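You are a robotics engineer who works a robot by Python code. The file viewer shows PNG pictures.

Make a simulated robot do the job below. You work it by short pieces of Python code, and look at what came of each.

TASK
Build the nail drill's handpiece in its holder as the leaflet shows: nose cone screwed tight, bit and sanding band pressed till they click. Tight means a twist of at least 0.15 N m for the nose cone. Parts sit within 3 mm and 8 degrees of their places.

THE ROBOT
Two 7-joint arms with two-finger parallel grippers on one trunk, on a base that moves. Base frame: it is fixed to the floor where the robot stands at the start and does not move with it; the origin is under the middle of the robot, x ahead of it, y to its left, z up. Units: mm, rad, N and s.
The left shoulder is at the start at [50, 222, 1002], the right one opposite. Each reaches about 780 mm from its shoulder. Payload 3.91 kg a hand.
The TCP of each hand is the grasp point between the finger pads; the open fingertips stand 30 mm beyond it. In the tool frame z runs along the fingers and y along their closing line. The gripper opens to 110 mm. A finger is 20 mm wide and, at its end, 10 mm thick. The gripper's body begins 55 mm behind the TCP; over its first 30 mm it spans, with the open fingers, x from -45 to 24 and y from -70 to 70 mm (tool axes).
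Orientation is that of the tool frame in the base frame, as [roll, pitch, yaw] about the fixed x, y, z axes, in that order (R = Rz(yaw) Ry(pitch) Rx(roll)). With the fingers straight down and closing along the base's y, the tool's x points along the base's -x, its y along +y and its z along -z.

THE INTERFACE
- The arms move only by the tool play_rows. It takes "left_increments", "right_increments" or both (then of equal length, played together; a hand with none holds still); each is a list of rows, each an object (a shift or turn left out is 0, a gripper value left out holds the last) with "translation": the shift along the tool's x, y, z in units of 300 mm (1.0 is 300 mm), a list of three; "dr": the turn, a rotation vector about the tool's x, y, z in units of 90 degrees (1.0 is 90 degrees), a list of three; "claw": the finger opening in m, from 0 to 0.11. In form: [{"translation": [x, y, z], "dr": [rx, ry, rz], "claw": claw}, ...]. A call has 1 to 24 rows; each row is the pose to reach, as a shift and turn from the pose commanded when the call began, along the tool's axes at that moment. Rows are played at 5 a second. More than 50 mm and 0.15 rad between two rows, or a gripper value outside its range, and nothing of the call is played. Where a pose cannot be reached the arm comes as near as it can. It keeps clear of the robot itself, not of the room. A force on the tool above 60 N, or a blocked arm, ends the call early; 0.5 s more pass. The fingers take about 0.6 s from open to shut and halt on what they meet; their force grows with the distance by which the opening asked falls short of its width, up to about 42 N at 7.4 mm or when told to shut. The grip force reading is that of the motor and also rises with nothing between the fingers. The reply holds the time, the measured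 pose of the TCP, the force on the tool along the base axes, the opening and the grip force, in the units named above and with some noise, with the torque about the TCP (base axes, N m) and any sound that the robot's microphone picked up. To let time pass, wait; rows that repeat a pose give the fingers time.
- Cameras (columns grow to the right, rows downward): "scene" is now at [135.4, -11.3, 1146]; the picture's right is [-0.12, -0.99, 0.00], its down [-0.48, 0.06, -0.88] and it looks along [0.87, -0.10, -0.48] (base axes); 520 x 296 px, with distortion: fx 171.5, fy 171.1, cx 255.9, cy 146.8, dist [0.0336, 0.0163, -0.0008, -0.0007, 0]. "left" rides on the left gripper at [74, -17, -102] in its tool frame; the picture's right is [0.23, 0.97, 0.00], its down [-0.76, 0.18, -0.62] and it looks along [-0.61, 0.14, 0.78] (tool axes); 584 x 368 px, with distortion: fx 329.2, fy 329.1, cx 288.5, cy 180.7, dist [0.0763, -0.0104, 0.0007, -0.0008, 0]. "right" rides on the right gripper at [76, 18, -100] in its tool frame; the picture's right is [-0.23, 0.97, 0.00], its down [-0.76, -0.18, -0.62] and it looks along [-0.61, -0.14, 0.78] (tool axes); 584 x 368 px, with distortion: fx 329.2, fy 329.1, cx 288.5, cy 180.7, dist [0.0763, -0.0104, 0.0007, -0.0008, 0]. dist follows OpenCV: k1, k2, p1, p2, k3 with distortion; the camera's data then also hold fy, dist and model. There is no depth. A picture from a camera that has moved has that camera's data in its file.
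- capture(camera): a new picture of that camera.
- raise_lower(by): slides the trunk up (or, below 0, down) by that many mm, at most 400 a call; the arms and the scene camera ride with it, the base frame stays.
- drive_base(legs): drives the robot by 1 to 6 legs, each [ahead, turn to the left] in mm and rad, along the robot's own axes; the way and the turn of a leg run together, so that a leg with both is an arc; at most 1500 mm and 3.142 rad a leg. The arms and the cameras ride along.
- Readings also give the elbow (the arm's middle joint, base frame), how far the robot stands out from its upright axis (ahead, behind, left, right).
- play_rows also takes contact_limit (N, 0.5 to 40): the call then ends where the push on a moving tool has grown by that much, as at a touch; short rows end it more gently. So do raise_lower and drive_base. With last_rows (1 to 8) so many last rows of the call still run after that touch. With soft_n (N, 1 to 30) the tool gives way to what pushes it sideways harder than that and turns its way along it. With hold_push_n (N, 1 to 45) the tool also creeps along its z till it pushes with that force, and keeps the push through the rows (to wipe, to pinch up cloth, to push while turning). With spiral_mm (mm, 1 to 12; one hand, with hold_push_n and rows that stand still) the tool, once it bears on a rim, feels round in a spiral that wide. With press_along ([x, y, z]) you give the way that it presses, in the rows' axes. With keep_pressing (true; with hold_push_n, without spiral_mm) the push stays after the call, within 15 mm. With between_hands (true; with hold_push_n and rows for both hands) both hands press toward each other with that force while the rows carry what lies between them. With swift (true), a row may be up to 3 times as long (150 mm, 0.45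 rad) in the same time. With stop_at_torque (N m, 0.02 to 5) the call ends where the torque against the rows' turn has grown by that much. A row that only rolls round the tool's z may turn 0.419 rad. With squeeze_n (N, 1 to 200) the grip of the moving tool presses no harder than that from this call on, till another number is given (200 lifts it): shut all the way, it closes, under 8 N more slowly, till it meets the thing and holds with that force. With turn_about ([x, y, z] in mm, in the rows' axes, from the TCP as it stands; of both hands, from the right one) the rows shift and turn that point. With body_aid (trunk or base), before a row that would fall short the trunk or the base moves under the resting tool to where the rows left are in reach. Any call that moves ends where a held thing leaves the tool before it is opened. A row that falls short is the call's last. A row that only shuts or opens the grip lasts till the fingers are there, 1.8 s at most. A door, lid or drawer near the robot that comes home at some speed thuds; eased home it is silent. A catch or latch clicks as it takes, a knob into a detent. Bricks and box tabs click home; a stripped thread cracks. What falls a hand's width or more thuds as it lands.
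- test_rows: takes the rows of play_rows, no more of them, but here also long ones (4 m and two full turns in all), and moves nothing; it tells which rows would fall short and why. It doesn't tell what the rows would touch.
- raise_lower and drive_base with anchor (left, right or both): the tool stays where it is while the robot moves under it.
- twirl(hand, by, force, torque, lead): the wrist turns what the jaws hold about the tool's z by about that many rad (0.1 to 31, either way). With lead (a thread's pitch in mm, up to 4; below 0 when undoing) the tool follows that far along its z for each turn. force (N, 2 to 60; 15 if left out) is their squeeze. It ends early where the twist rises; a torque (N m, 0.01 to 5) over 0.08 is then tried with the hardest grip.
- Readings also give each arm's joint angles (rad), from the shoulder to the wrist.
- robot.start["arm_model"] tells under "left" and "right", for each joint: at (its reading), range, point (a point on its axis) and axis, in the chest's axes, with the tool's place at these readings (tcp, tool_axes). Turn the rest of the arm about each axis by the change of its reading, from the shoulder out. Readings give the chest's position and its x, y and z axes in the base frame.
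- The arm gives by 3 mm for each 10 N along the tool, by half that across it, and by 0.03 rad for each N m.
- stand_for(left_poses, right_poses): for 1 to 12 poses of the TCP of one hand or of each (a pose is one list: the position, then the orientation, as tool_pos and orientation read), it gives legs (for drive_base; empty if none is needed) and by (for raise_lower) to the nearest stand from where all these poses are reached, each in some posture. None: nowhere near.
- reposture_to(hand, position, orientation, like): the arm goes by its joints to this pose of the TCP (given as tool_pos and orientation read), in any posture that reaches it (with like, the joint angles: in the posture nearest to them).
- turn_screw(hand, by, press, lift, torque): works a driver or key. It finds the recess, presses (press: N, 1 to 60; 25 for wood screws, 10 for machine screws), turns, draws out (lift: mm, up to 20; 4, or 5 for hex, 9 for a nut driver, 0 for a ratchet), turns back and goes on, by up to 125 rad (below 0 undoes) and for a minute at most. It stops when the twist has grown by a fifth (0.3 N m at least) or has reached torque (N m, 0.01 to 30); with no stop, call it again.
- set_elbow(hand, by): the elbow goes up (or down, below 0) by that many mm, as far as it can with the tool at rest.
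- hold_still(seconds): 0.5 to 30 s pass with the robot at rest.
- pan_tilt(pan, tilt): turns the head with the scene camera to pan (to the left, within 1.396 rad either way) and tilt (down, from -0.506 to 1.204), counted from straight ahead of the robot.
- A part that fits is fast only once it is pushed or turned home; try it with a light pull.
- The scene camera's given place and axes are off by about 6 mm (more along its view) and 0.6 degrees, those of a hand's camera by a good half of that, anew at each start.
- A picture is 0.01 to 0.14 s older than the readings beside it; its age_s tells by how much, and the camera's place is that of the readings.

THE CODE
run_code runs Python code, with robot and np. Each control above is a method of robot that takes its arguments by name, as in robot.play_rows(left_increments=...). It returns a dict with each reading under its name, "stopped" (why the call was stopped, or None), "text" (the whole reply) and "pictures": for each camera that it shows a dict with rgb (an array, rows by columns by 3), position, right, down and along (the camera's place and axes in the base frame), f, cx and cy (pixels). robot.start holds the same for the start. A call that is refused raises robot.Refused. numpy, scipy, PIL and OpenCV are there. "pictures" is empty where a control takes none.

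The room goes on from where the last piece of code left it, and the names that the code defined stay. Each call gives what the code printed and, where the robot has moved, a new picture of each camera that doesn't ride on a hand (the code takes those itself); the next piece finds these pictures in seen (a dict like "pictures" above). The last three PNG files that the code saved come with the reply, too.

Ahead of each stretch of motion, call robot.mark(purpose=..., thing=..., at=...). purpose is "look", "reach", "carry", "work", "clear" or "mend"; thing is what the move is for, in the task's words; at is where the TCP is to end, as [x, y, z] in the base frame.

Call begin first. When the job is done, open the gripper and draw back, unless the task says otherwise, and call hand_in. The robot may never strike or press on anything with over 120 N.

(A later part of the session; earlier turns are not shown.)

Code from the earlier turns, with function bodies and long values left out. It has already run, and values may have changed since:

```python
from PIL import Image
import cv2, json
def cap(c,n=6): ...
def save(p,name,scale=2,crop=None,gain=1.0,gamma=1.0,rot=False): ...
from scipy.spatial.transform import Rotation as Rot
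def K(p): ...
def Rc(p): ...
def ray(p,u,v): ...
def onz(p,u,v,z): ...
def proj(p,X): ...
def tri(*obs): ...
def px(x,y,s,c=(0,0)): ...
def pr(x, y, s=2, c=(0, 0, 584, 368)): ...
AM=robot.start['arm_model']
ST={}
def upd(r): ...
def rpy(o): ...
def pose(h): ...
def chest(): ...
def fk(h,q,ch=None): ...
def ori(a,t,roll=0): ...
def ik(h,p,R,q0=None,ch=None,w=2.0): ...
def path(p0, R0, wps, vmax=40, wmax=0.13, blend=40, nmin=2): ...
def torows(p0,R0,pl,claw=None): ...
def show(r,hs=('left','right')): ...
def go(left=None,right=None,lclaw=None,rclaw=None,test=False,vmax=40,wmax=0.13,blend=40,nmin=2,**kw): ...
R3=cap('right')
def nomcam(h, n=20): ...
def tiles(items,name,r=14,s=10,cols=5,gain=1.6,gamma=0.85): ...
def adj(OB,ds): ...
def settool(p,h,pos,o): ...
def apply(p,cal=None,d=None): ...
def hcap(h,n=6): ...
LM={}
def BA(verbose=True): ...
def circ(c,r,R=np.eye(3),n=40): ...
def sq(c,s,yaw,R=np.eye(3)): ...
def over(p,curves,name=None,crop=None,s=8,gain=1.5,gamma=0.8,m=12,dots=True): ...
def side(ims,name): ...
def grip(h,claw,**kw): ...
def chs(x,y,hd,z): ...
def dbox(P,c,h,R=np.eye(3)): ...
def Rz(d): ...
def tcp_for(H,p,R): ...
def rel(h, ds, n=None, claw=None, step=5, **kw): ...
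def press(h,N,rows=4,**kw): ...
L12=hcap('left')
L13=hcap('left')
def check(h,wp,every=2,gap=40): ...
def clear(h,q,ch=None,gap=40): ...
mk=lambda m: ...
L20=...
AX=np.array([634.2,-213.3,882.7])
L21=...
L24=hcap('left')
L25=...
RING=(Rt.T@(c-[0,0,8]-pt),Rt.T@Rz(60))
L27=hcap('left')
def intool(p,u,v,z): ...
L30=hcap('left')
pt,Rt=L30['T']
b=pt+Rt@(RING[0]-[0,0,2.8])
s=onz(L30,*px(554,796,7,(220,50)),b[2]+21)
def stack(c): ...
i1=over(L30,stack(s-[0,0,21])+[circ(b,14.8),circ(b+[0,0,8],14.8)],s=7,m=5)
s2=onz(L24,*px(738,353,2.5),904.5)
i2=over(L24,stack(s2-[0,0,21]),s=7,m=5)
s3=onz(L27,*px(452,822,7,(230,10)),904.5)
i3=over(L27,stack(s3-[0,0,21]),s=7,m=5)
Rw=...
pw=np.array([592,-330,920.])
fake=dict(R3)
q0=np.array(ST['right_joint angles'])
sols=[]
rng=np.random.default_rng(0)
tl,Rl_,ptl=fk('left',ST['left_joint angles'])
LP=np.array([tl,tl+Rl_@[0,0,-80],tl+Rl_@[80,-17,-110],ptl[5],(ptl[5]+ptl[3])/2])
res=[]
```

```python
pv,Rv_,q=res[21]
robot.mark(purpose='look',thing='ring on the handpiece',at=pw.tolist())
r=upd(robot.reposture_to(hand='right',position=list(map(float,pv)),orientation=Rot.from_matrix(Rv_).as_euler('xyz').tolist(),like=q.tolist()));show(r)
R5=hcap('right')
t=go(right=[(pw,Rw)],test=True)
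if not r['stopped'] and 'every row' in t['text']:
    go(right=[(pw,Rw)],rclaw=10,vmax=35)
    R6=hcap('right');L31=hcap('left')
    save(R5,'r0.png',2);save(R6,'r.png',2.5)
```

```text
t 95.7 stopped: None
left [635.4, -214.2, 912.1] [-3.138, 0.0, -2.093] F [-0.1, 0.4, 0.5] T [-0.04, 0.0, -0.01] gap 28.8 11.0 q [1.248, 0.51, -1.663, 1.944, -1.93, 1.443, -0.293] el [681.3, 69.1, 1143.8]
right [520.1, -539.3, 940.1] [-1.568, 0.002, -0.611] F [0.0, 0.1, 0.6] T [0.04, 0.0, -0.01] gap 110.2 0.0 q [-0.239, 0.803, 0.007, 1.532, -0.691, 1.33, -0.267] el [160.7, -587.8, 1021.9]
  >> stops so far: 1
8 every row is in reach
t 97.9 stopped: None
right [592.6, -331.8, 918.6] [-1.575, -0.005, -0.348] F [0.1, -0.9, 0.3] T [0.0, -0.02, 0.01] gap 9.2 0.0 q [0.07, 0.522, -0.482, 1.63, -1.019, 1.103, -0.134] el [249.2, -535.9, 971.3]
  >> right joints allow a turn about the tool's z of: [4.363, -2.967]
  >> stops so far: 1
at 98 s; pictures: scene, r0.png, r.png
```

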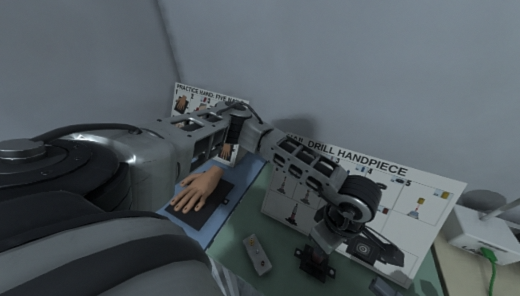

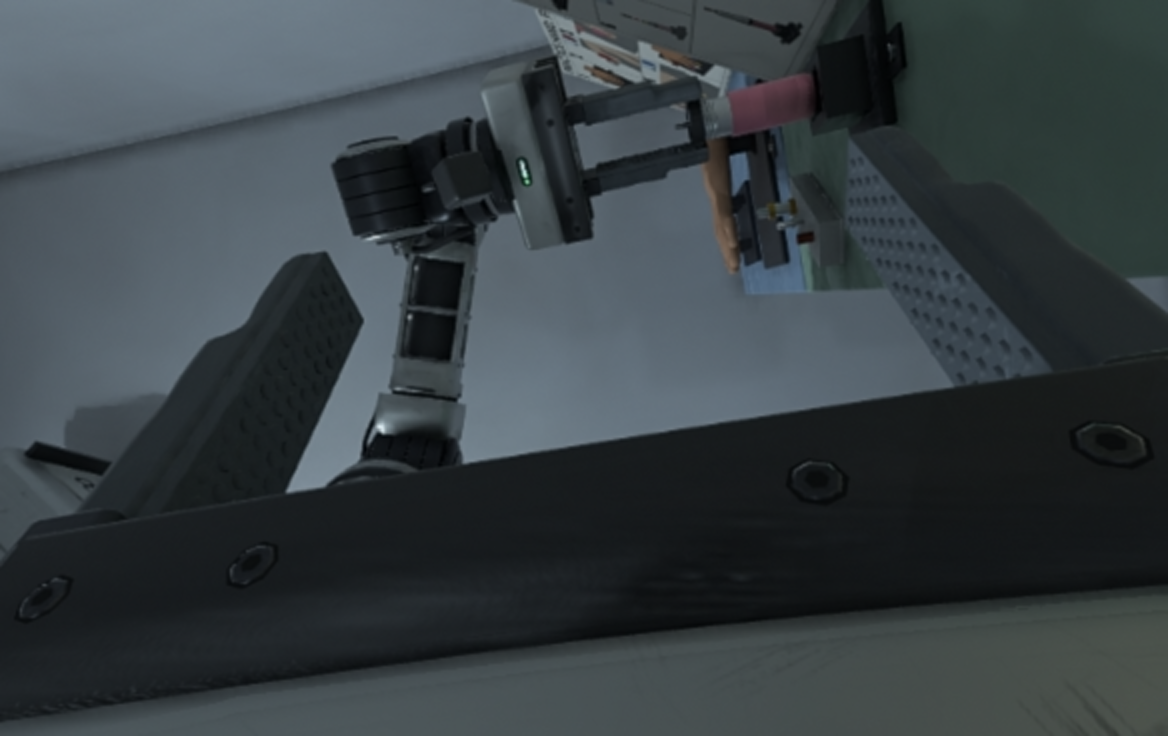

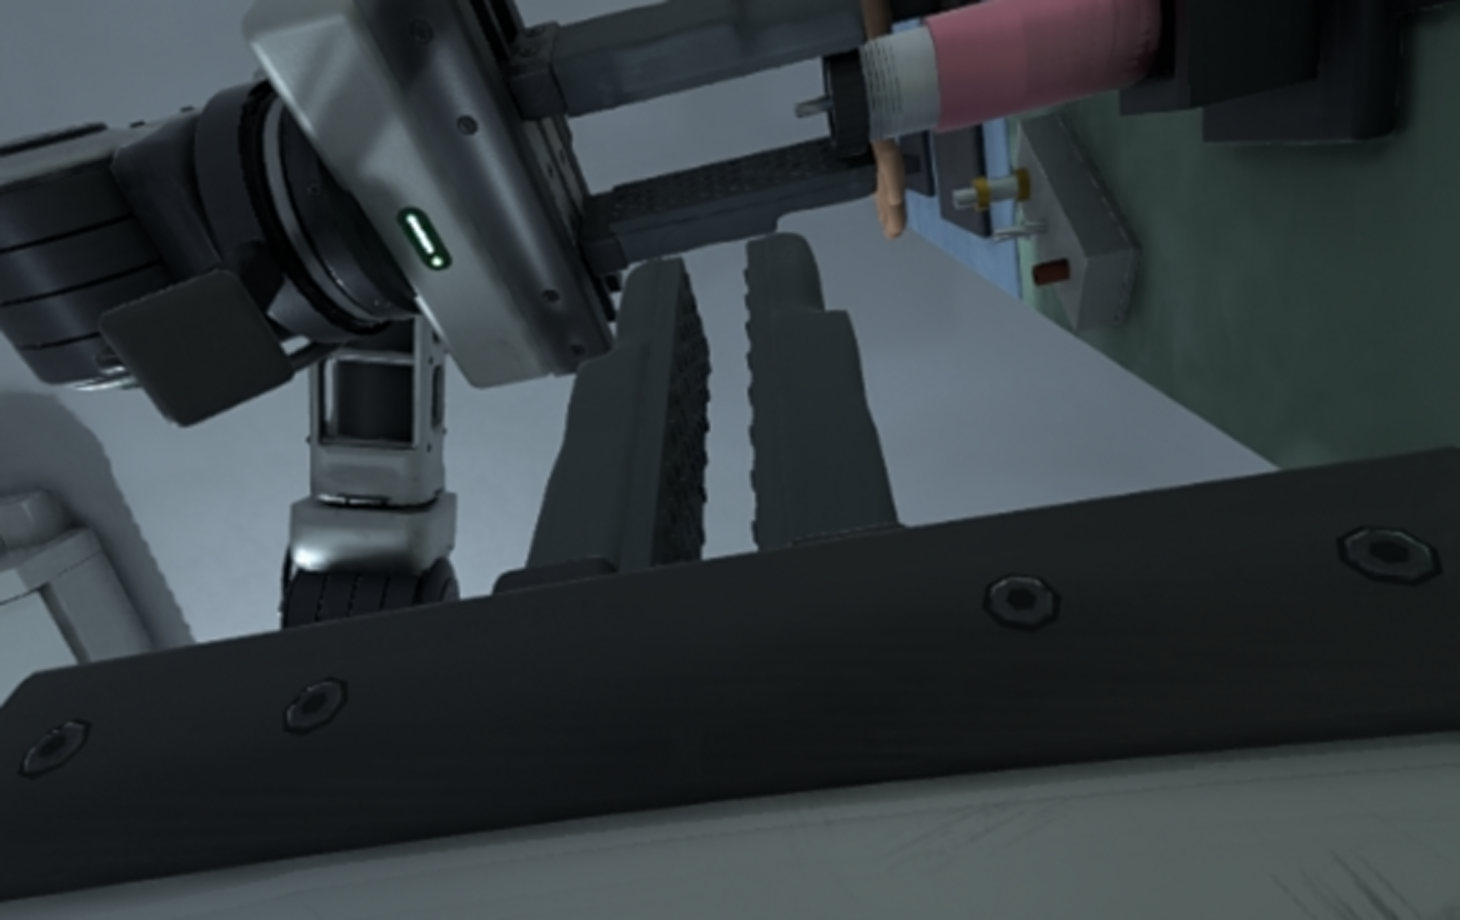

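```python
def vplane(p,c,z0,z1,w=22,s=14,gain=None,gamma=0.7,grid=True):
    c=np.array(c[:2],float);d=c-p['position'][:2];d/=np.linalg.norm(d);e=np.array([d[1],-d[0]])
    U,Z=np.meshgrid((np.arange(int(2*w*s))+.5)/s-w,z1-(np.arange(int((z1-z0)*s))+.5)/s)
    X=np.c_[c[0]+U.ravel()*e[0],c[1]+U.ravel()*e[1],Z.ravel()]
    Y=(X-p['position'])@Rc(p);x=Y[:,0]/Y[:,2];y=Y[:,1]/Y[:,2];k1,k2,p1,p2,_=p['dist'];r2=x*x+y*y;k=1+k1*r2+k2*r2*r2
    u=p['f']*(x*k+2*p1*x*y+p2*(r2+2*x*x))+p['cx'];v=p['fy']*(y*k+p1*(r2+2*y*y)+2*p2*x*y)+p['cy']
    im=cv2.remap(p['rgb'].astype(np.float32),u.reshape(U.shape).astype(np.float32),v.reshape(U.shape).astype(np.float32),cv2.INTER_CUBIC)
    if not grid: return im,U[0],Z[:,0],e
    g=gain or 250/np.percentile(im,99.5);im=(255*np.clip(im*g/255,0,1)**gamma).astype(np.uint8).copy()
    for z in range(int(np.ceil(z0/5)*5),int(z1),5):
        yy=int((z1-z)*s);cv2.putText(im,str(z),(2,yy+4),0,.42,(255,255,0),1)
        for uu in range(-int(w//5)*5,int(w)+1,5): cv2.circle(im,(int((uu+w)*s),yy),1,(255,0,0) if uu==0 else (0,255,0),-1)
    print('right axis',e,'cam',p['position']);return im
def edges(p,c,za,zb,w=22,n=4):
    im,U,Z,e=vplane(p,c,za,zb,w,10,grid=False);pf=im.mean(0);g=np.linalg.norm(np.gradient(cv2.GaussianBlur(pf,(1,0),sigmaX=.01,sigmaY=2),axis=0),axis=1)
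    from scipy.signal import find_peaks
    i,_=find_peaks(g,distance=8);i=sorted(i[np.argsort(-g[i])[:n]]);return [(round(float(U[k]),2),round(float(g[k]),1)) for k in i]
side([vplane(R6,AX,855,915),vplane(R5,AX,855,915)],'t.png')
for z in((862,868),(872,878),(886,890),(897,902)): print(z,edges(R6,AX,*z))
```

```text
right axis [ 0.999 -0.052] cam [ 621.75  -450.619  904.216]
right axis [ 0.968 -0.252] cam [ 517.319 -661.569  923.805]
offsets [   0  616 1232]
(862, 868) [(-12.85, 3.0), (12.45, 3.3), (14.45, 14.1), (18.25, 1.5)]
(872, 878) [(-11.25, 6.4), (12.65, 11.1), (14.65, 4.5), (20.75, 4.2)]
(886, 890) [(-20.25, 1.1), (-16.65, 3.5), (-13.35, 3.2), (11.45, 7.4)]
(897, 902) [(-7.15, 13.3), (-1.25, 5.9), (2.35, 5.5), (11.65, 10.0)]
at 98 s; pictures: t.png
```

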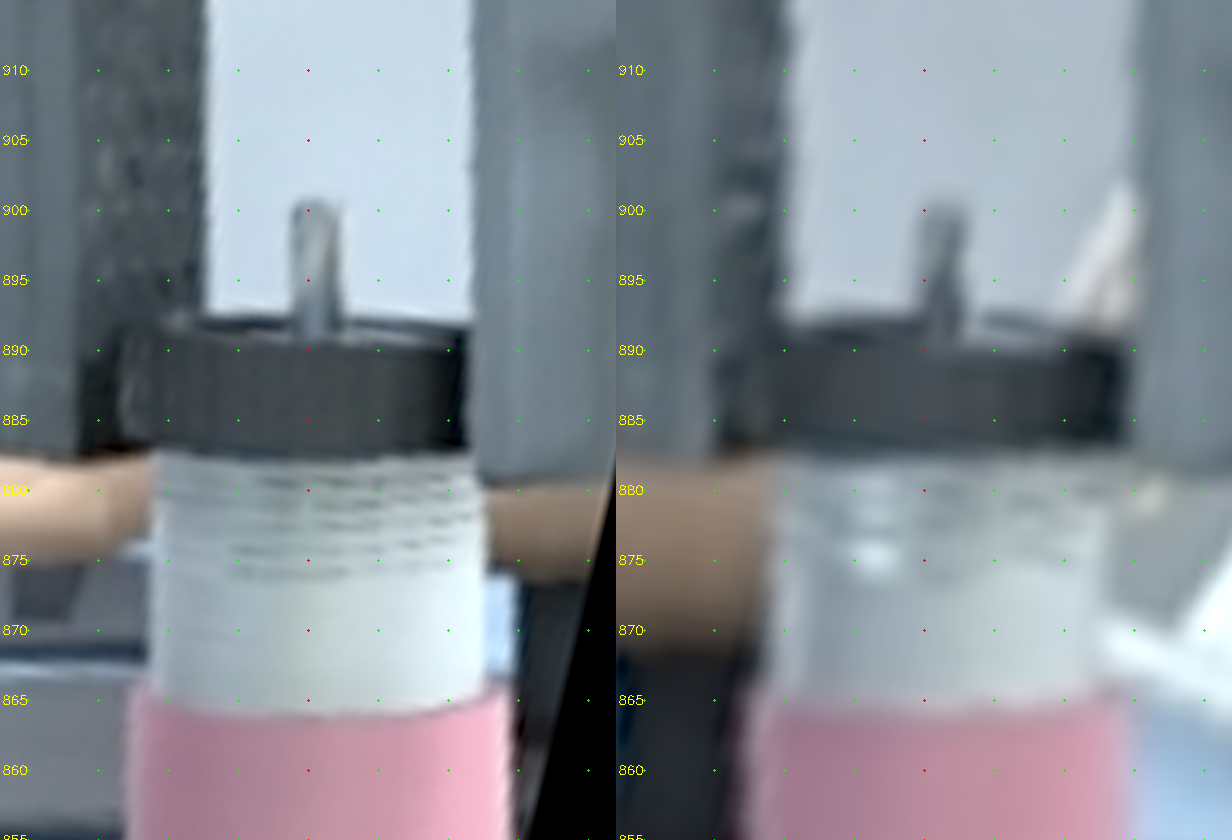

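```python
robot.mark(purpose='carry',thing='ring',at=[634.5,-213.5,895])
r=upd(robot.raise_lower(by=2));show(r,['left'])
r=rel('left',[[-.9,.5,0]])
def both(z0,z1,w=22,crop=(220,50,390,230),s=14):
    global LL,RR
    LL=hcap('left');RR=hcap('right');a=vplane(RR,AX,z0,z1,w,s)
    b=over(LL,[],crop=crop,s=5,gain=1.8);side([b,a],'t.png')
both(855,915)
for z in((862,868),(872,878),(888,892),(895,899)): print(z,edges(RR,AX,*z))
```

```text
t 98.5 stopped: None
left [634.6, -214.1, 914.1] [-3.138, 0.0, -2.093] F [-0.4, -0.9, 0.8] T [-0.01, 0.01, 0.0] gap 28.8 11.0 q [1.251, 0.51, -1.66, 1.946, -1.925, 1.447, -0.293] el [681.3, 69.1, 1143.8]
  >> stops so far: 1
t 98.8 stopped: None
left [634.6, -214.1, 914.1] [-3.138, 0.0, -2.093] F [-0.2, -0.3, -0.3] T [0.0, -0.02, 0.02] gap 28.8 11.0 q [1.251, 0.51, -1.66, 1.946, -1.925, 1.447, -0.293] el [681.3, 69.1, 1143.8]
  >> left joints allow a turn about the tool's z of: [2.793, -3.665]
  >> stops so far: 1
right axis [ 0.999 -0.055] cam [ 621.167 -451.884  906.629]
crop (220, 50, 390, 230) s 5
offsets [   0  850 1466]
(862, 868) [(-13.05, 3.1), (12.55, 4.5), (14.35, 13.5), (17.75, 1.3)]
(872, 878) [(-11.35, 7.0), (12.55, 8.9), (14.55, 8.4), (20.15, 3.0)]
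(888, 892) [(-20.45, 1.3), (-16.75, 3.8), (-13.55, 3.1), (11.45, 7.3)]
(895, 899) [(-7.25, 11.8), (-1.45, 8.6), (2.35, 8.3), (11.65, 10.0)]
at 99 s; pictures: scene, t.png
```

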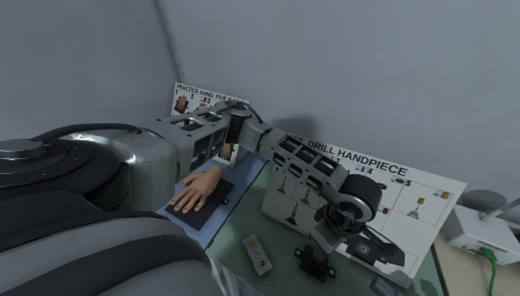

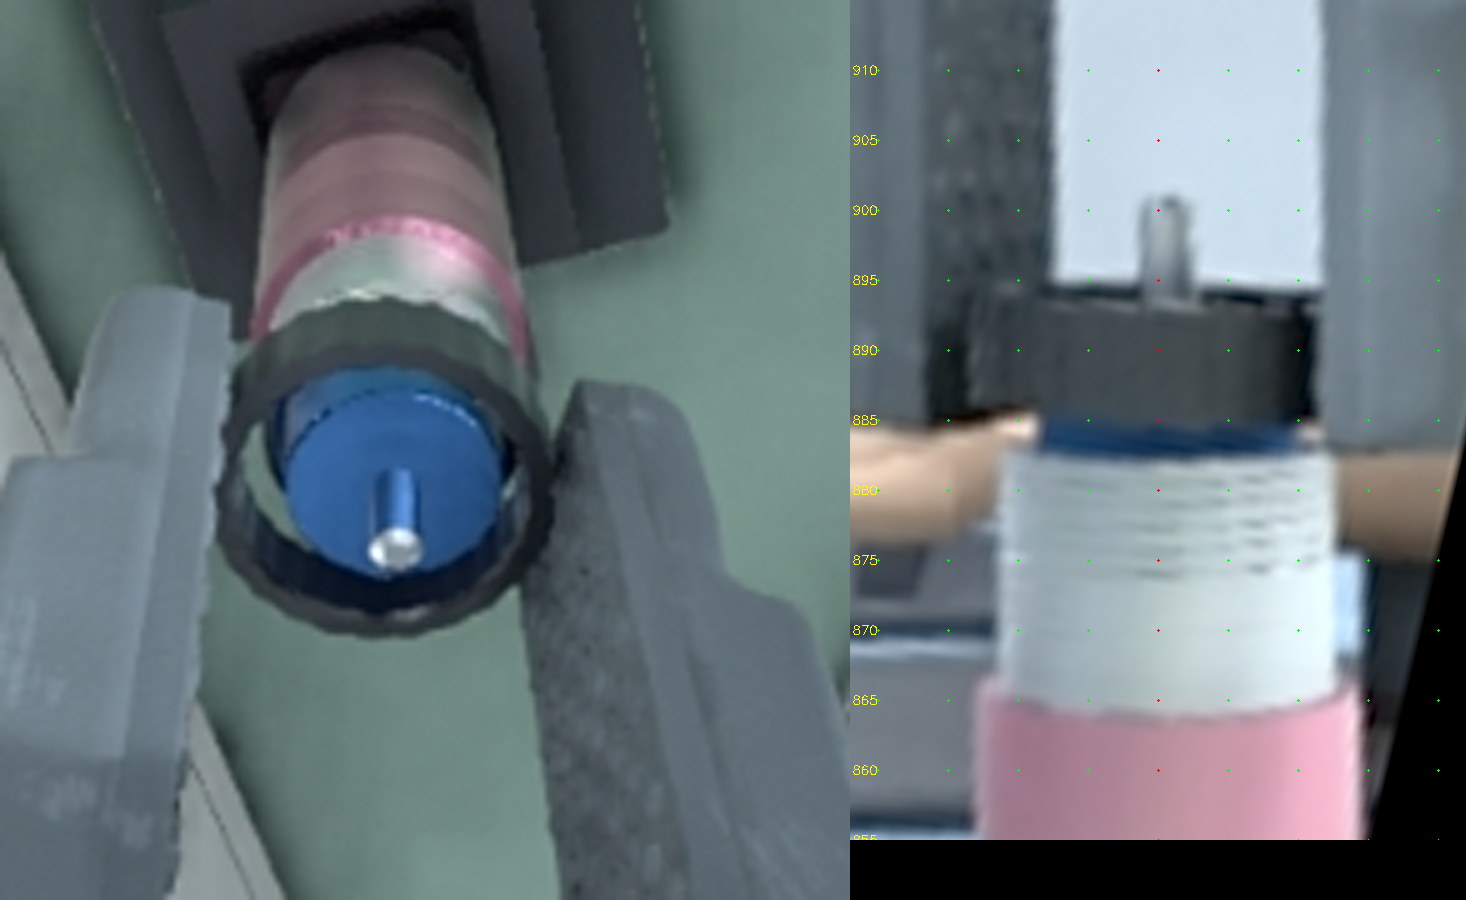

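```python
r=rel('left',[[-.9,.5,0]])
both(855,915)
for z in((872,878),(888,892),(895,899)): print(z,edges(RR,AX,*z))
```

```text
t 99.2 stopped: None
left [636.2, -212.3, 914.6] [-3.138, 0.0, -2.093] F [0.1, 0.8, -0.5] T [0.03, 0.0, -0.01] gap 28.8 10.8 q [1.251, 0.513, -1.662, 1.951, -1.927, 1.447, -0.291] el [683.7, 70.6, 1143.6]
  >> left joints allow a turn about the tool's z of: [2.793, -3.665]
  >> stops so far: 1
right axis [ 0.999 -0.055] cam [ 621.13  -451.783  906.585]
crop (220, 50, 390, 230) s 5
offsets [   0  850 1466]
(872, 878) [(-11.35, 7.1), (12.55, 9.3), (14.45, 8.1), (20.15, 2.8)]
(888, 892) [(-20.75, 1.1), (-17.05, 3.8), (-13.85, 2.8), (10.95, 7.0)]
(895, 899) [(-7.65, 11.7), (-1.45, 7.9), (2.45, 9.5), (11.15, 9.3)]
at 99 s; pictures: scene, t.png
```

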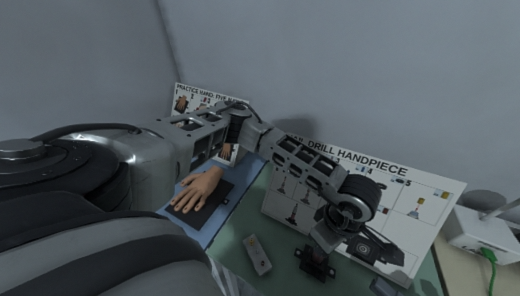

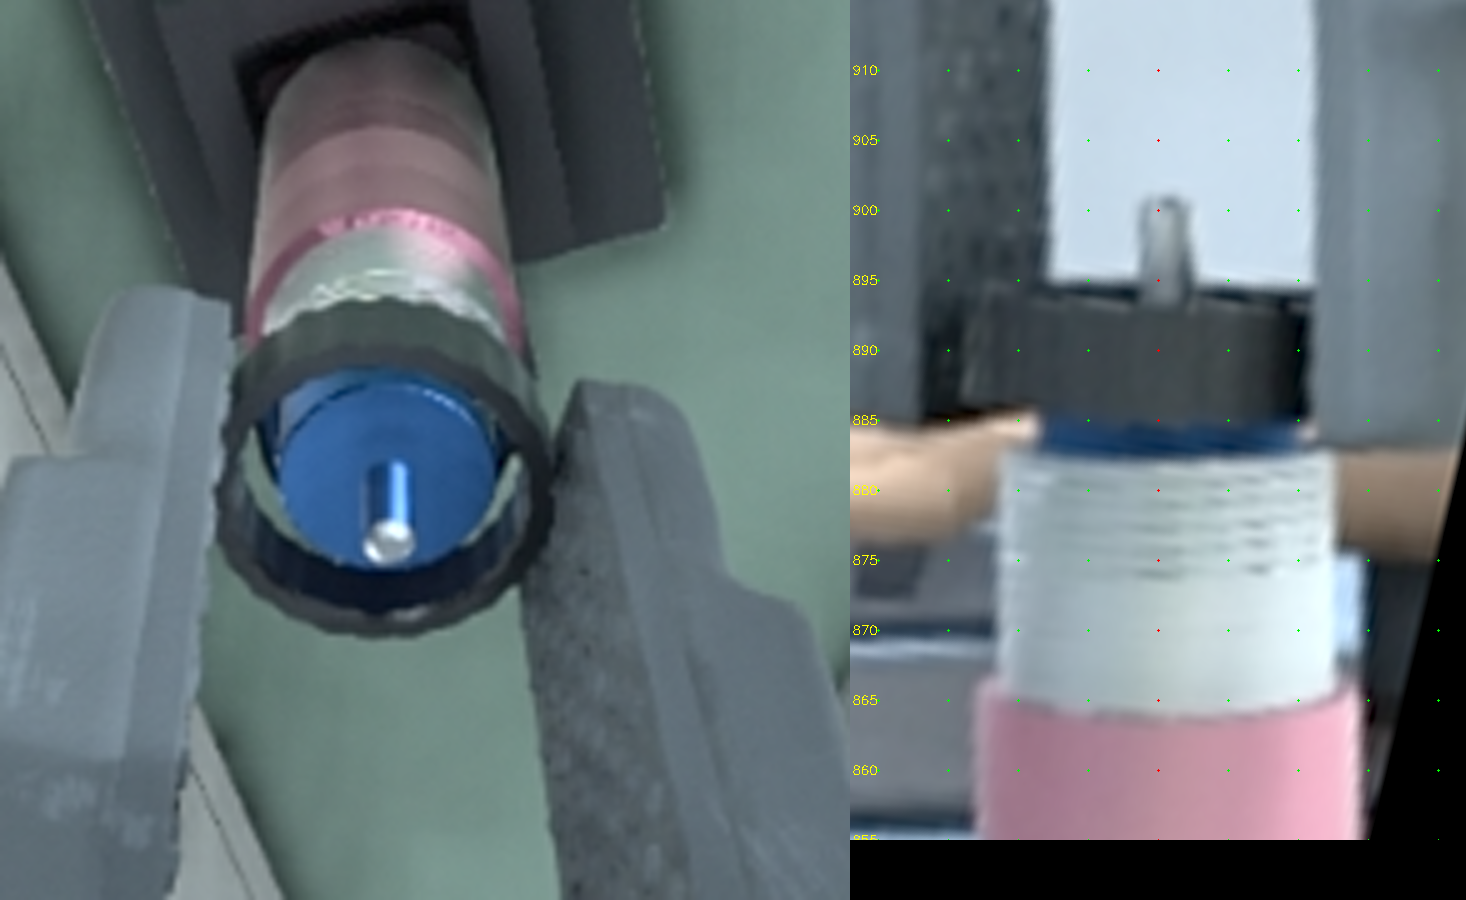

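```python
r=upd(robot.raise_lower(by=-21,contact_limit=3));show(r,['left'])
both(855,915)
```

```text
t 101.0 stopped: None
left [635.2, -212.6, 894.4] [-3.138, 0.0, -2.093] F [0.1, 0.6, 2.2] T [0.02, 0.01, -0.02] gap 28.8 10.7 q [1.246, 0.511, -1.662, 1.95, -1.93, 1.447, -0.291] el [682.4, 68.2, 1126.6]
  >> stops so far: 1
right axis [ 0.999 -0.053] cam [ 621.534 -451.346  886.478]
crop (220, 50, 390, 230) s 5
offsets [   0  850 1466]
at 101 s; pictures: scene, t.png
```

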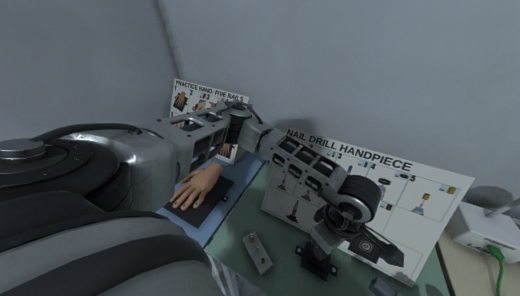

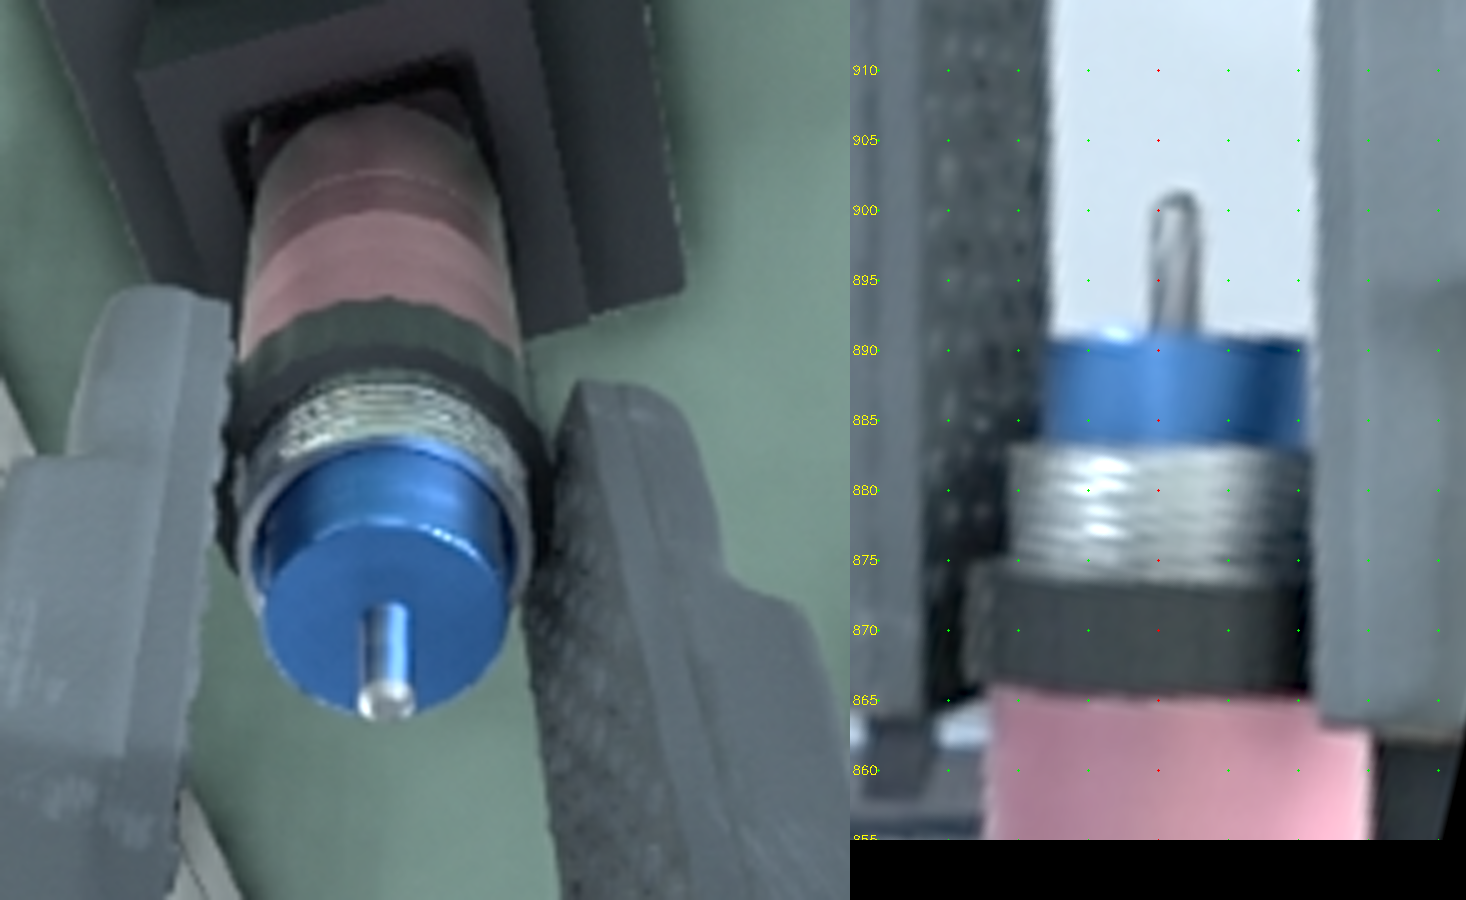

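```python
robot.mark(purpose='clear',thing='ring',at=[635,-213,960])
grip('left',44)
r=upd(robot.raise_lower(by=24))
R7=hcap('right');side([vplane(R7,AX,855,915)],'t.png')
CP=np.array([LM['coup'][0],LM['coup'][1],780])
robot.mark(purpose='reach',thing='coupling',at=(CP+[0,0,40]).tolist())
p0,R0_=pose('left')
wp=[(p0+[0,0,60],R0_),([690,-240,1075],ori(30,0)),([810,-300,1105],ori(5,0))]
t=go(left=wp,test=True)
if 'every row' in t['text']:
    r=go(left=wp,vmax=35,blend=25)
    L32=hcap('left');save(L32,'l.png',2,rot=True)
    if not r['stopped']:
        r=upd(robot.drive_base(legs=[[70,-1.07]],anchor='left'));print(r['text'])
```

```text
t 101.6 stopped: None
left [636.1, -212.4, 893.0] [-3.138, 0.0, -2.093] F [0.1, 0.2, 0.8] T [-0.01, -0.02, 0.0] gap 43.8 0.0 q [1.244, 0.511, -1.663, 1.948, -1.934, 1.445, -0.291] el [682.4, 68.2, 1126.6]
  >> left_mean force: [-0.12, -0.01, 0.3]
  >> right_mean force: [0.01, -0.04, -0.19]
  >> left joints allow a turn about the tool's z of: [2.793, -3.665]
  >> stops so far: 1
right axis [ 0.999 -0.052] cam [ 621.76  -451.182  909.826]
offsets [  0 616]
11 every row is in reach
t 105.5 stopped: None
left [812.2, -297.6, 1106.3] [3.139, -0.005, -3.051] F [0.2, -0.3, -0.3] T [0.03, 0.02, 0.02] gap 43.8 0.0 q [1.63, 0.15, -1.45, 1.007, -1.587, 1.716, -1.866] el [687.5, -42.6, 1256.4]
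  >> left joints allow a turn about the tool's z of: [1.047, -4.887]
  >> stops so far: 1
time: 109.4
left_tool_pos: [811.7, -299.9, 1106.1]
left_orientation: [-3.139, 0.002, -3.058]
left_ft_force: [0.3, 0.3, -0.1]
left_wrist_torque: [-0.01, 0.0, -0.05]
left_finger_gap: 43.8
left_grasp_force: 0.1
left_joint angles: [1.614, 0.393, -1.438, 1.272, -1.578, 1.723, -1.726]
left_elbow: [721.6, -23.6, 1251.7]
right_tool_pos: [577.1, -373.6, 925.2]
right_orientation: [-1.574, -0.004, -0.473]
right_ft_force: [-0.1, -0.4, 0.5]
right_wrist_torque: [0.01, 0.05, -0.03]
right_finger_gap: 9.2
right_grasp_force: 0.0
right_joint angles: [0.066, 0.518, -0.473, 1.634, -1.026, 1.108, -0.127]
right_elbow: [203.1, -532.7, 974.2]
trunk travel left (down, up): [-479.0, 4.0]
robot x, y, heading: [286.6, -167.3, -0.451]
stands out: [578.0, 293.0, 385.0, 433.0]
chest position: [287.9, -168.0, 1235.5]
chest axes: [[0.8996, -0.4366, 0.0], [0.4366, 0.8996, 0.0], [0.0, 0.0, 1.0]]
head pan, tilt: [0.798, 0.702]
stops so far: 2
stopped in leg 1: the robot was blocked (the scanner: something stands in the base's way); the commanded pose is now the measured one
at 109 s; pictures: scene, t.png, l.png
```

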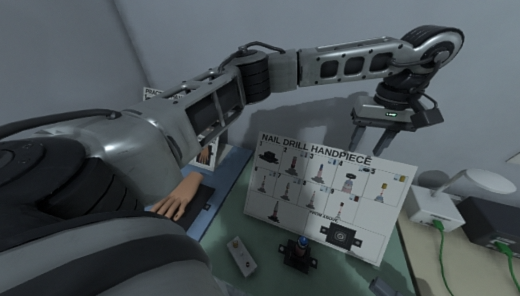

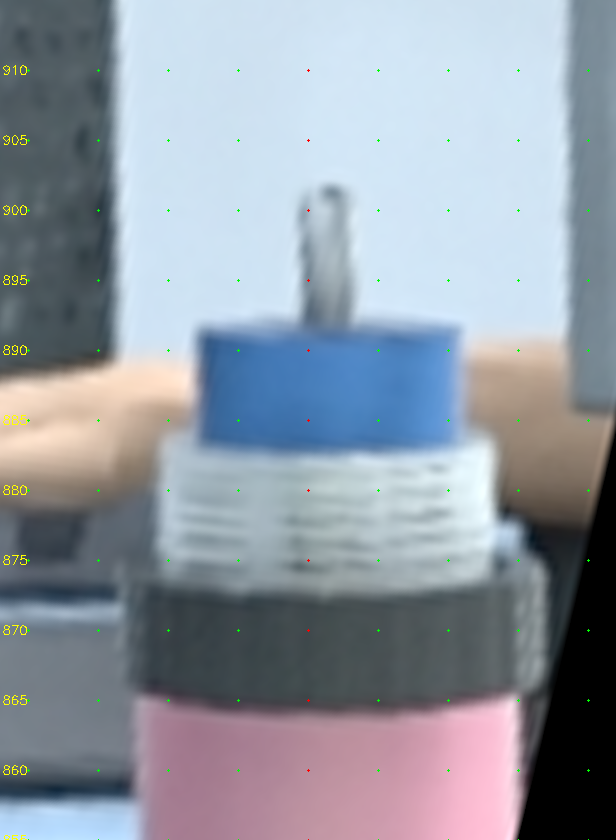

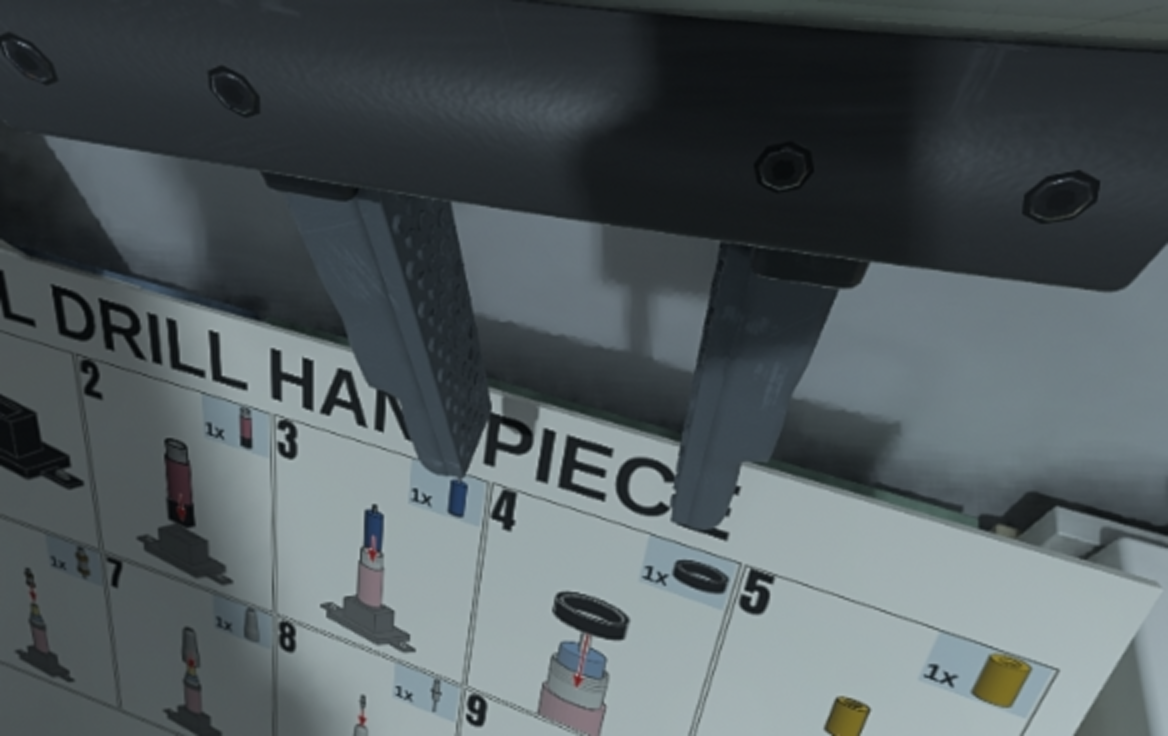

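```python
c13=np.array([169,37.8,0]);R13=Rz(np.degrees(-1.028))
for z in(60,120,170):
    for uv in(pr(407,720),pr(355,675),pr(300,658),pr(272,660)): 
        X=R13.T@(onz(L13,*uv,z)-c13);print(z,X.round(),np.hypot(*X[:2]).round())
print('leg',onz(L13,*pr(485,650),0),onz(L13,*pr(508,640),0))
c20=np.array([280.9,-165,0]);R20=Rz(np.degrees(-.327))
for z in(60,120):
    for uv in((1135,178),(1245,212),(1095,355),(1195,345)):
        X=R20.T@(onz(L24,*px(*uv,2.5),z)-c20);print(z,X.round(),np.hypot(*X[:2]).round())
```

```text
60 [ 71. 207.  60.] 219.0
60 [-19. 273.  60.] 274.0
60 [-110.  303.   60.] 323.0
60 [-153.  303.   60.] 339.0
120 [ 85. 194. 120.] 212.0
120 [  0. 257. 120.] 257.0
120 [-86. 285. 120.] 298.0
120 [-126.  285.  120.] 311.0
170 [ 97. 183. 170.] 207.0
170 [ 16. 243. 170.] 243.0
170 [-66. 270. 170.] 278.0
170 [-104.  269.  170.] 289.0
leg [529.872  55.466   0.   ] [561.825  30.324   0.   ]
60 [ -84. -336.   60.] 347.0
60 [-224. -372.   60.] 435.0
60 [-164. -144.   60.] 218.0
60 [-268. -216.   60.] 344.0
120 [ -56. -312.  120.] 317.0
120 [-188. -345.  120.] 393.0
120 [-131. -131.  120.] 185.0
120 [-228. -198.  120.] 303.0
at 109 s; pictures: none, as the robot has not moved
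```

```python
robot.mark(purpose='reach',thing='coupling',at=(CP+[0,0,40]).tolist())
r=upd(robot.drive_base(legs=[[0,-0.5],[55,-0.47]],anchor='left'));print(r['text'])
wp=[([880,-345,1105],ori(5,0)),([975,-405,1095],ori(5,0)),([CP[0],CP[1],1000],ori(5,0)),([CP[0],CP[1],845],ori(5,0))]
print(check('left',wp+[([CP[0],CP[1],818],ori(5,0))]));t=go(left=wp+[([CP[0],CP[1],818],ori(5,0))],test=True)
```

```text
time: 112.7
left_tool_pos: [805.9, -317.8, 1106.1]
left_orientation: [-3.136, 0.008, -3.097]
left_ft_force: [-0.5, 0.7, 0.4]
left_wrist_torque: [0.01, 0.01, -0.03]
left_finger_gap: 43.8
left_grasp_force: 0.0
left_joint angles: [1.604, 0.595, -1.424, 1.44, -1.571, 1.731, -1.639]
left_elbow: [751.0, -35.8, 1250.6]
right_tool_pos: [532.6, -424.2, 924.1]
right_orientation: [-1.576, -0.005, -0.662]
right_ft_force: [0.3, 0.5, -0.5]
right_wrist_torque: [0.02, 0.01, 0.0]
right_finger_gap: 9.2
right_grasp_force: 0.1
right_joint angles: [0.026, 0.545, -0.442, 1.658, -1.011, 1.093, -0.138]
right_elbow: [139.0, -510.3, 978.1]
the trunk leant on something, up to 16 N
trunk travel left (down, up): [-479.0, 4.0]
robot x, y, heading: [283.9, -165.2, -0.606]
stands out: [565.0, 293.0, 439.0, 440.0]
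chest position: [287.9, -168.0, 1235.5]
chest axes: [[0.8209, -0.571, 0.0], [0.571, 0.8209, -0.0001], [0.0, 0.0, 1.0]]
head pan, tilt: [0.798, 0.702]
stops so far: 3
stopped in leg 1: the robot was blocked (no touch is felt); the commanded pose is now the measured one
[ 814. -321. 1106.] [ 1.61  0.58 -1.43  1.4  -1.57  1.73 -1.66] 0.0 [ 753.  -41. 1248.] {'leaf': 38, 'lamp': 209, 'box': 304, 'wall': 202}
[ 852. -335. 1105.] [ 1.62  0.49 -1.44  1.15 -1.6   1.72 -1.8 ] 0.0 [ 749.  -69. 1251.] {'leaf': 31, 'lamp': 192, 'box': 290, 'wall': 163}
[ 896. -356. 1103.] [ 1.64  0.31 -1.46  0.74 -1.62  1.7  -2.02] 0.0 [ 734. -120. 1256.] {'leaf': 45, 'lamp': 171, 'box': 274, 'wall': 117}
[ 938. -382. 1099.] [ 1.65  0.02 -1.49  0.14 -1.64  1.63 -2.33] 18.6 [ 692. -194. 1262.] {'leaf': 67, 'lamp': 153, 'box': 260, 'wall': 89}
[ 969. -401. 1081.] [ 1.62  0.03 -1.49  0.14 -1.65  1.55 -2.34] 48.2 [ 694. -193. 1252.] {'leaf': 74, 'lamp': 143, 'box': 243, 'wall': 81}
[ 980. -409. 1040.] [ 1.56  0.03 -1.51  0.14 -1.64  1.46 -2.34] 58.4 [ 694. -193. 1232.] {'leaf': 72, 'lamp': 134, 'box': 211, 'wall': 78}
[ 983. -411.  991.] [ 1.48  0.03 -1.54  0.14 -1.62  1.37 -2.34] 63.6 [ 693. -193. 1210.] {'leaf': 33, 'lamp': 113, 'box': 178, 'wall': 79}
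[ 984. -411.  942.] [ 1.41  0.03 -1.57  0.14 -1.6   1.29 -2.34] 69.6 [ 691. -191. 1187.] {'leaf': 0, 'lamp': 109, 'box': 155, 'wall': 82}
[ 984. -411.  892.] [ 1.33  0.03 -1.59  0.14 -1.59  1.2  -2.33] 78.1 [ 687. -188. 1165.] {'leaf': -2, 'lamp': 115, 'box': 143, 'wall': 88}
[ 984. -411.  843.] [ 1.26  0.03 -1.59  0.14 -1.6   1.11 -2.33] 89.7 [ 683. -185. 1144.] {'leaf': -18, 'lamp': 124, 'box': 139, 'wall': 96}
[ 984. -411.  818.] [ 1.22  0.03 -1.6   0.14 -1.59  1.07 -2.33] 96.7 [ 680. -183. 1133.] {'leaf': -36, 'lamp': 132, 'box': 132, 'wall': 101}
{'leaf': -36, 'lamp': 109, 'box': 132, 'wall': 78}
14 left hand would fall short: row 5, 6, 7, 8, 9, 10, 11, 12, 13, 14 (row 5: the arm is stretched; short by 33.0 mm and 0.0 rad; no clear posture reaches the last pose from here; it does with the base 200.0 mm ahead and 0.0 to the left; with body_aid the robot looks for a place from which the rows are in reach)
at 113 s; pictures: scene
```

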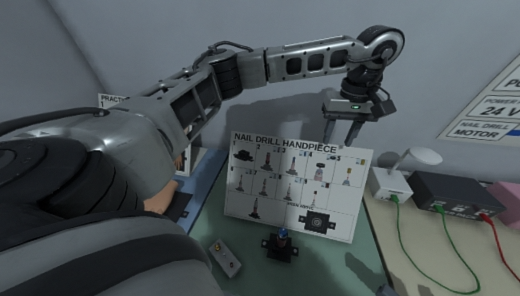

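```python
R8=hcap('right');L33=hcap('left');S10=cap('scene',6)
Image.fromarray(np.rot90((255*np.clip(cv2.resize(R8['rgb'],None,fx=2,fy=2)*1.7/255,0,1)**.8).astype(np.uint8),-1)).save('r.png')
save(S10,'s.png',3,gain=1.5)
save(L12,'l.png',2,gain=1.4,rot=True)
```

```text
at 113 s; pictures: r.png, s.png, l.png
```

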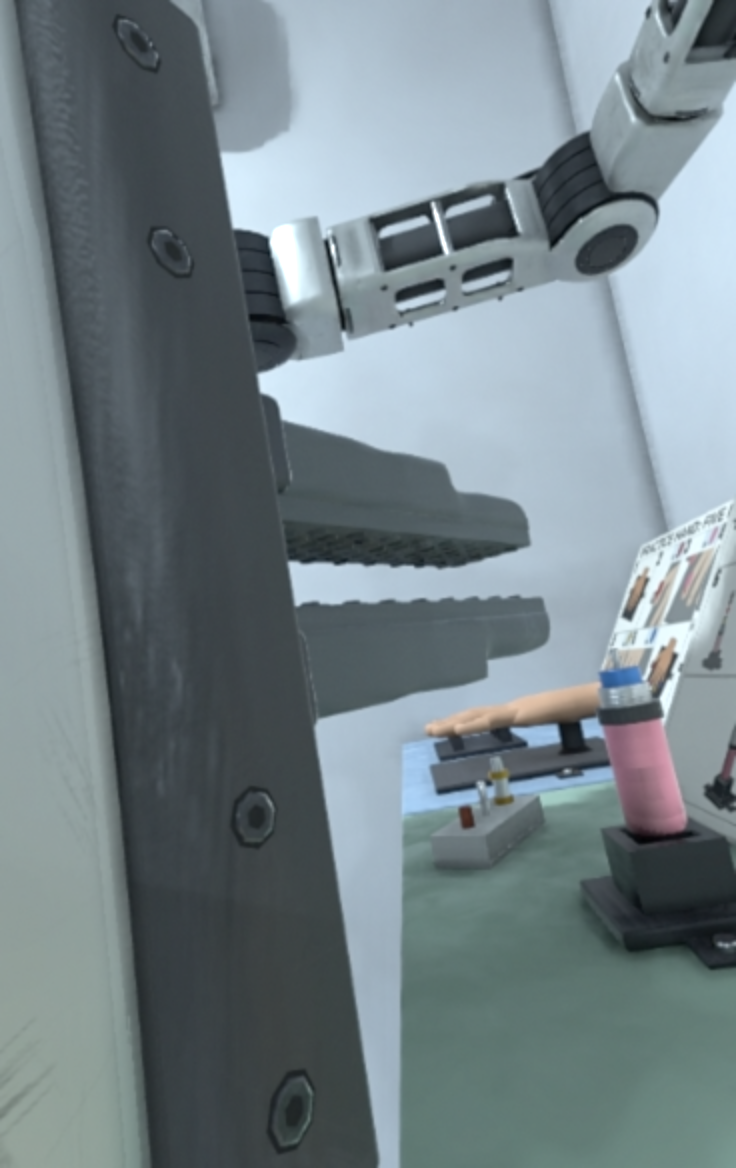

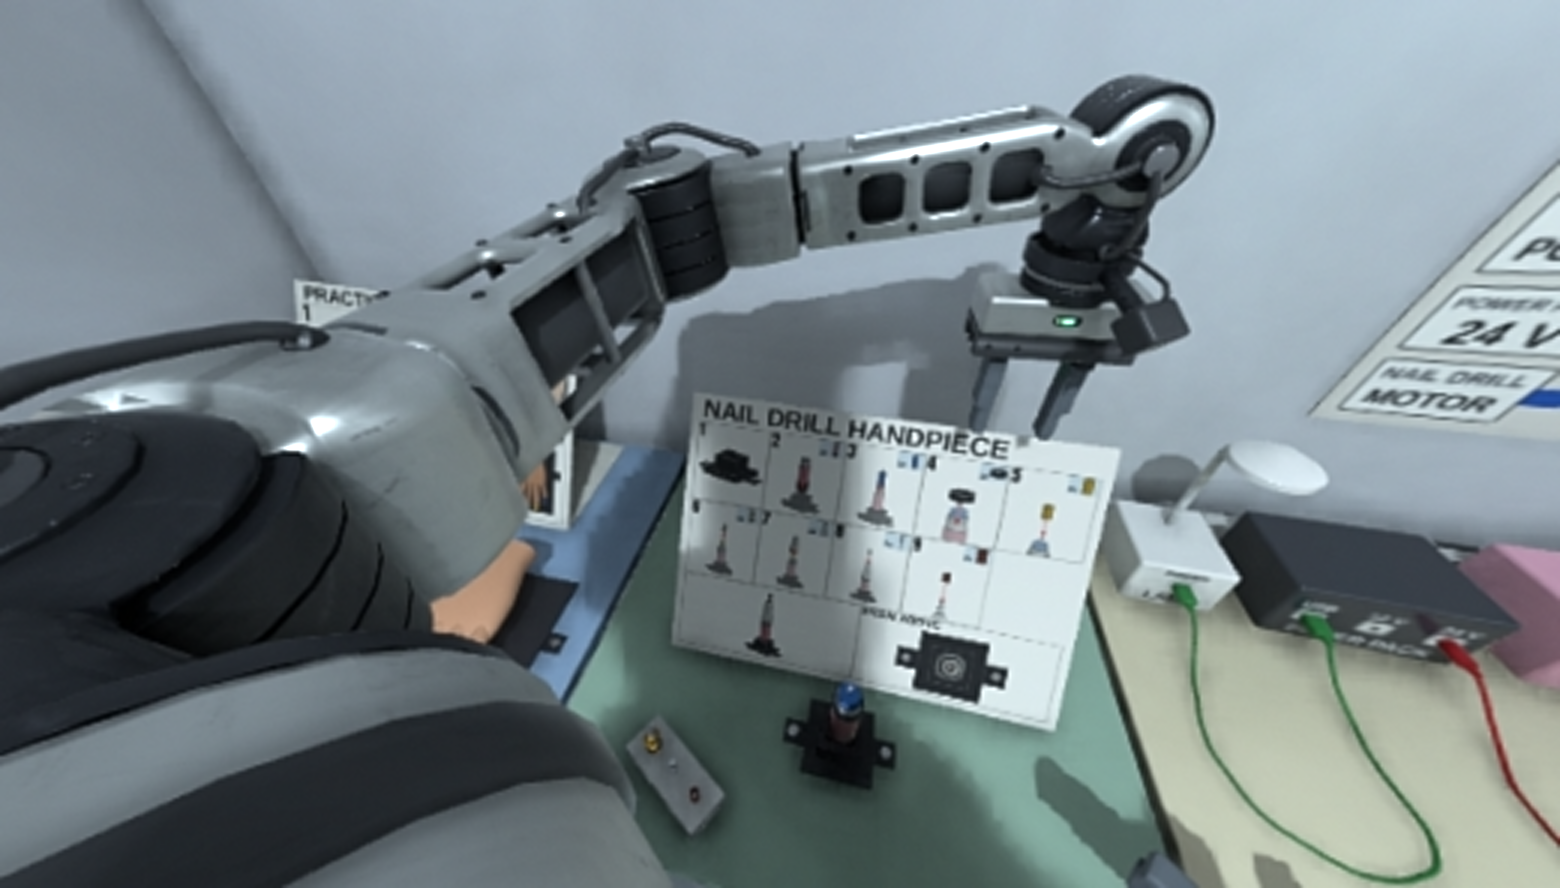

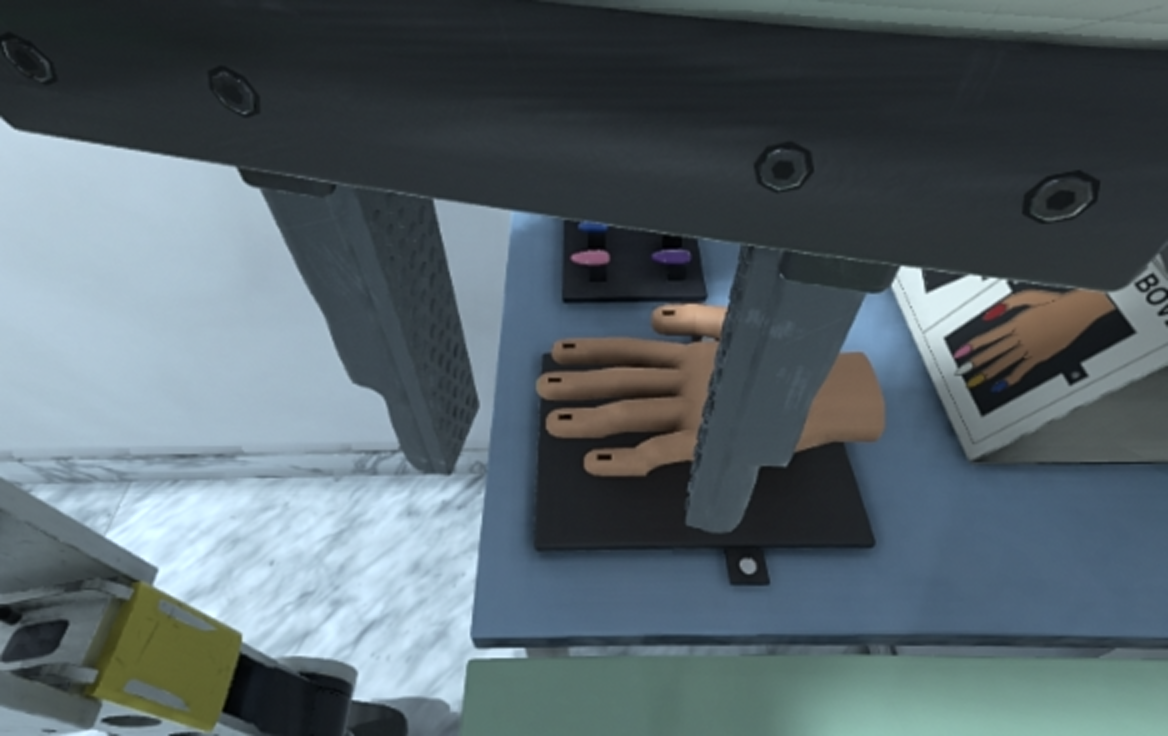

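```python
def torob(p,c,hd):
    q=dict(p);R=Rz(np.degrees(hd)).T;q['position']=R@(p['position']-[c[0],c[1],0])
    for k in('right','down','along'): q[k]=R@p[k]
    return q
a=torob(L20,(280.9,-165),-.327);b=torob(L24,(280.9,-165),-.327);c_=torob(L12,(237.3,.2),.0015);d_=torob(L21,(280.9,-165),-.327);e_=torob(L27,(280.9,-165),-.327)
print(tri((a,*px(1275,430,2.5)),(b,*px(1362,203,2.5))),tri((a,*px(1240,495,2.5)),(b,*px(1290,292,2.5))))
print(tri((a,*px(1105,668,2.5)),(b,*px(1097,596,2.5)),(c_,*pr(217,728))))
side([over(p,[],crop=(330,0,584,300),s=2.4,gain=1.4) for p in(L25,L27,L21)],'t.png')
```

```text
(array([  79.542, -143.749,  637.079]), [1.4, 1.4]) (array([106.763, -79.259, 674.857]), [2.28, 2.28])
(array([ 70.967,  89.138, 624.332]), [5.32, 3.97, 3.27])
crop (330, 0, 584, 300) s 2.4
crop (330, 0, 584, 300) s 2.4
crop (330, 0, 584, 300) s 2.4
offsets [   0  610 1220 1830]
at 113 s; pictures: t.png
```

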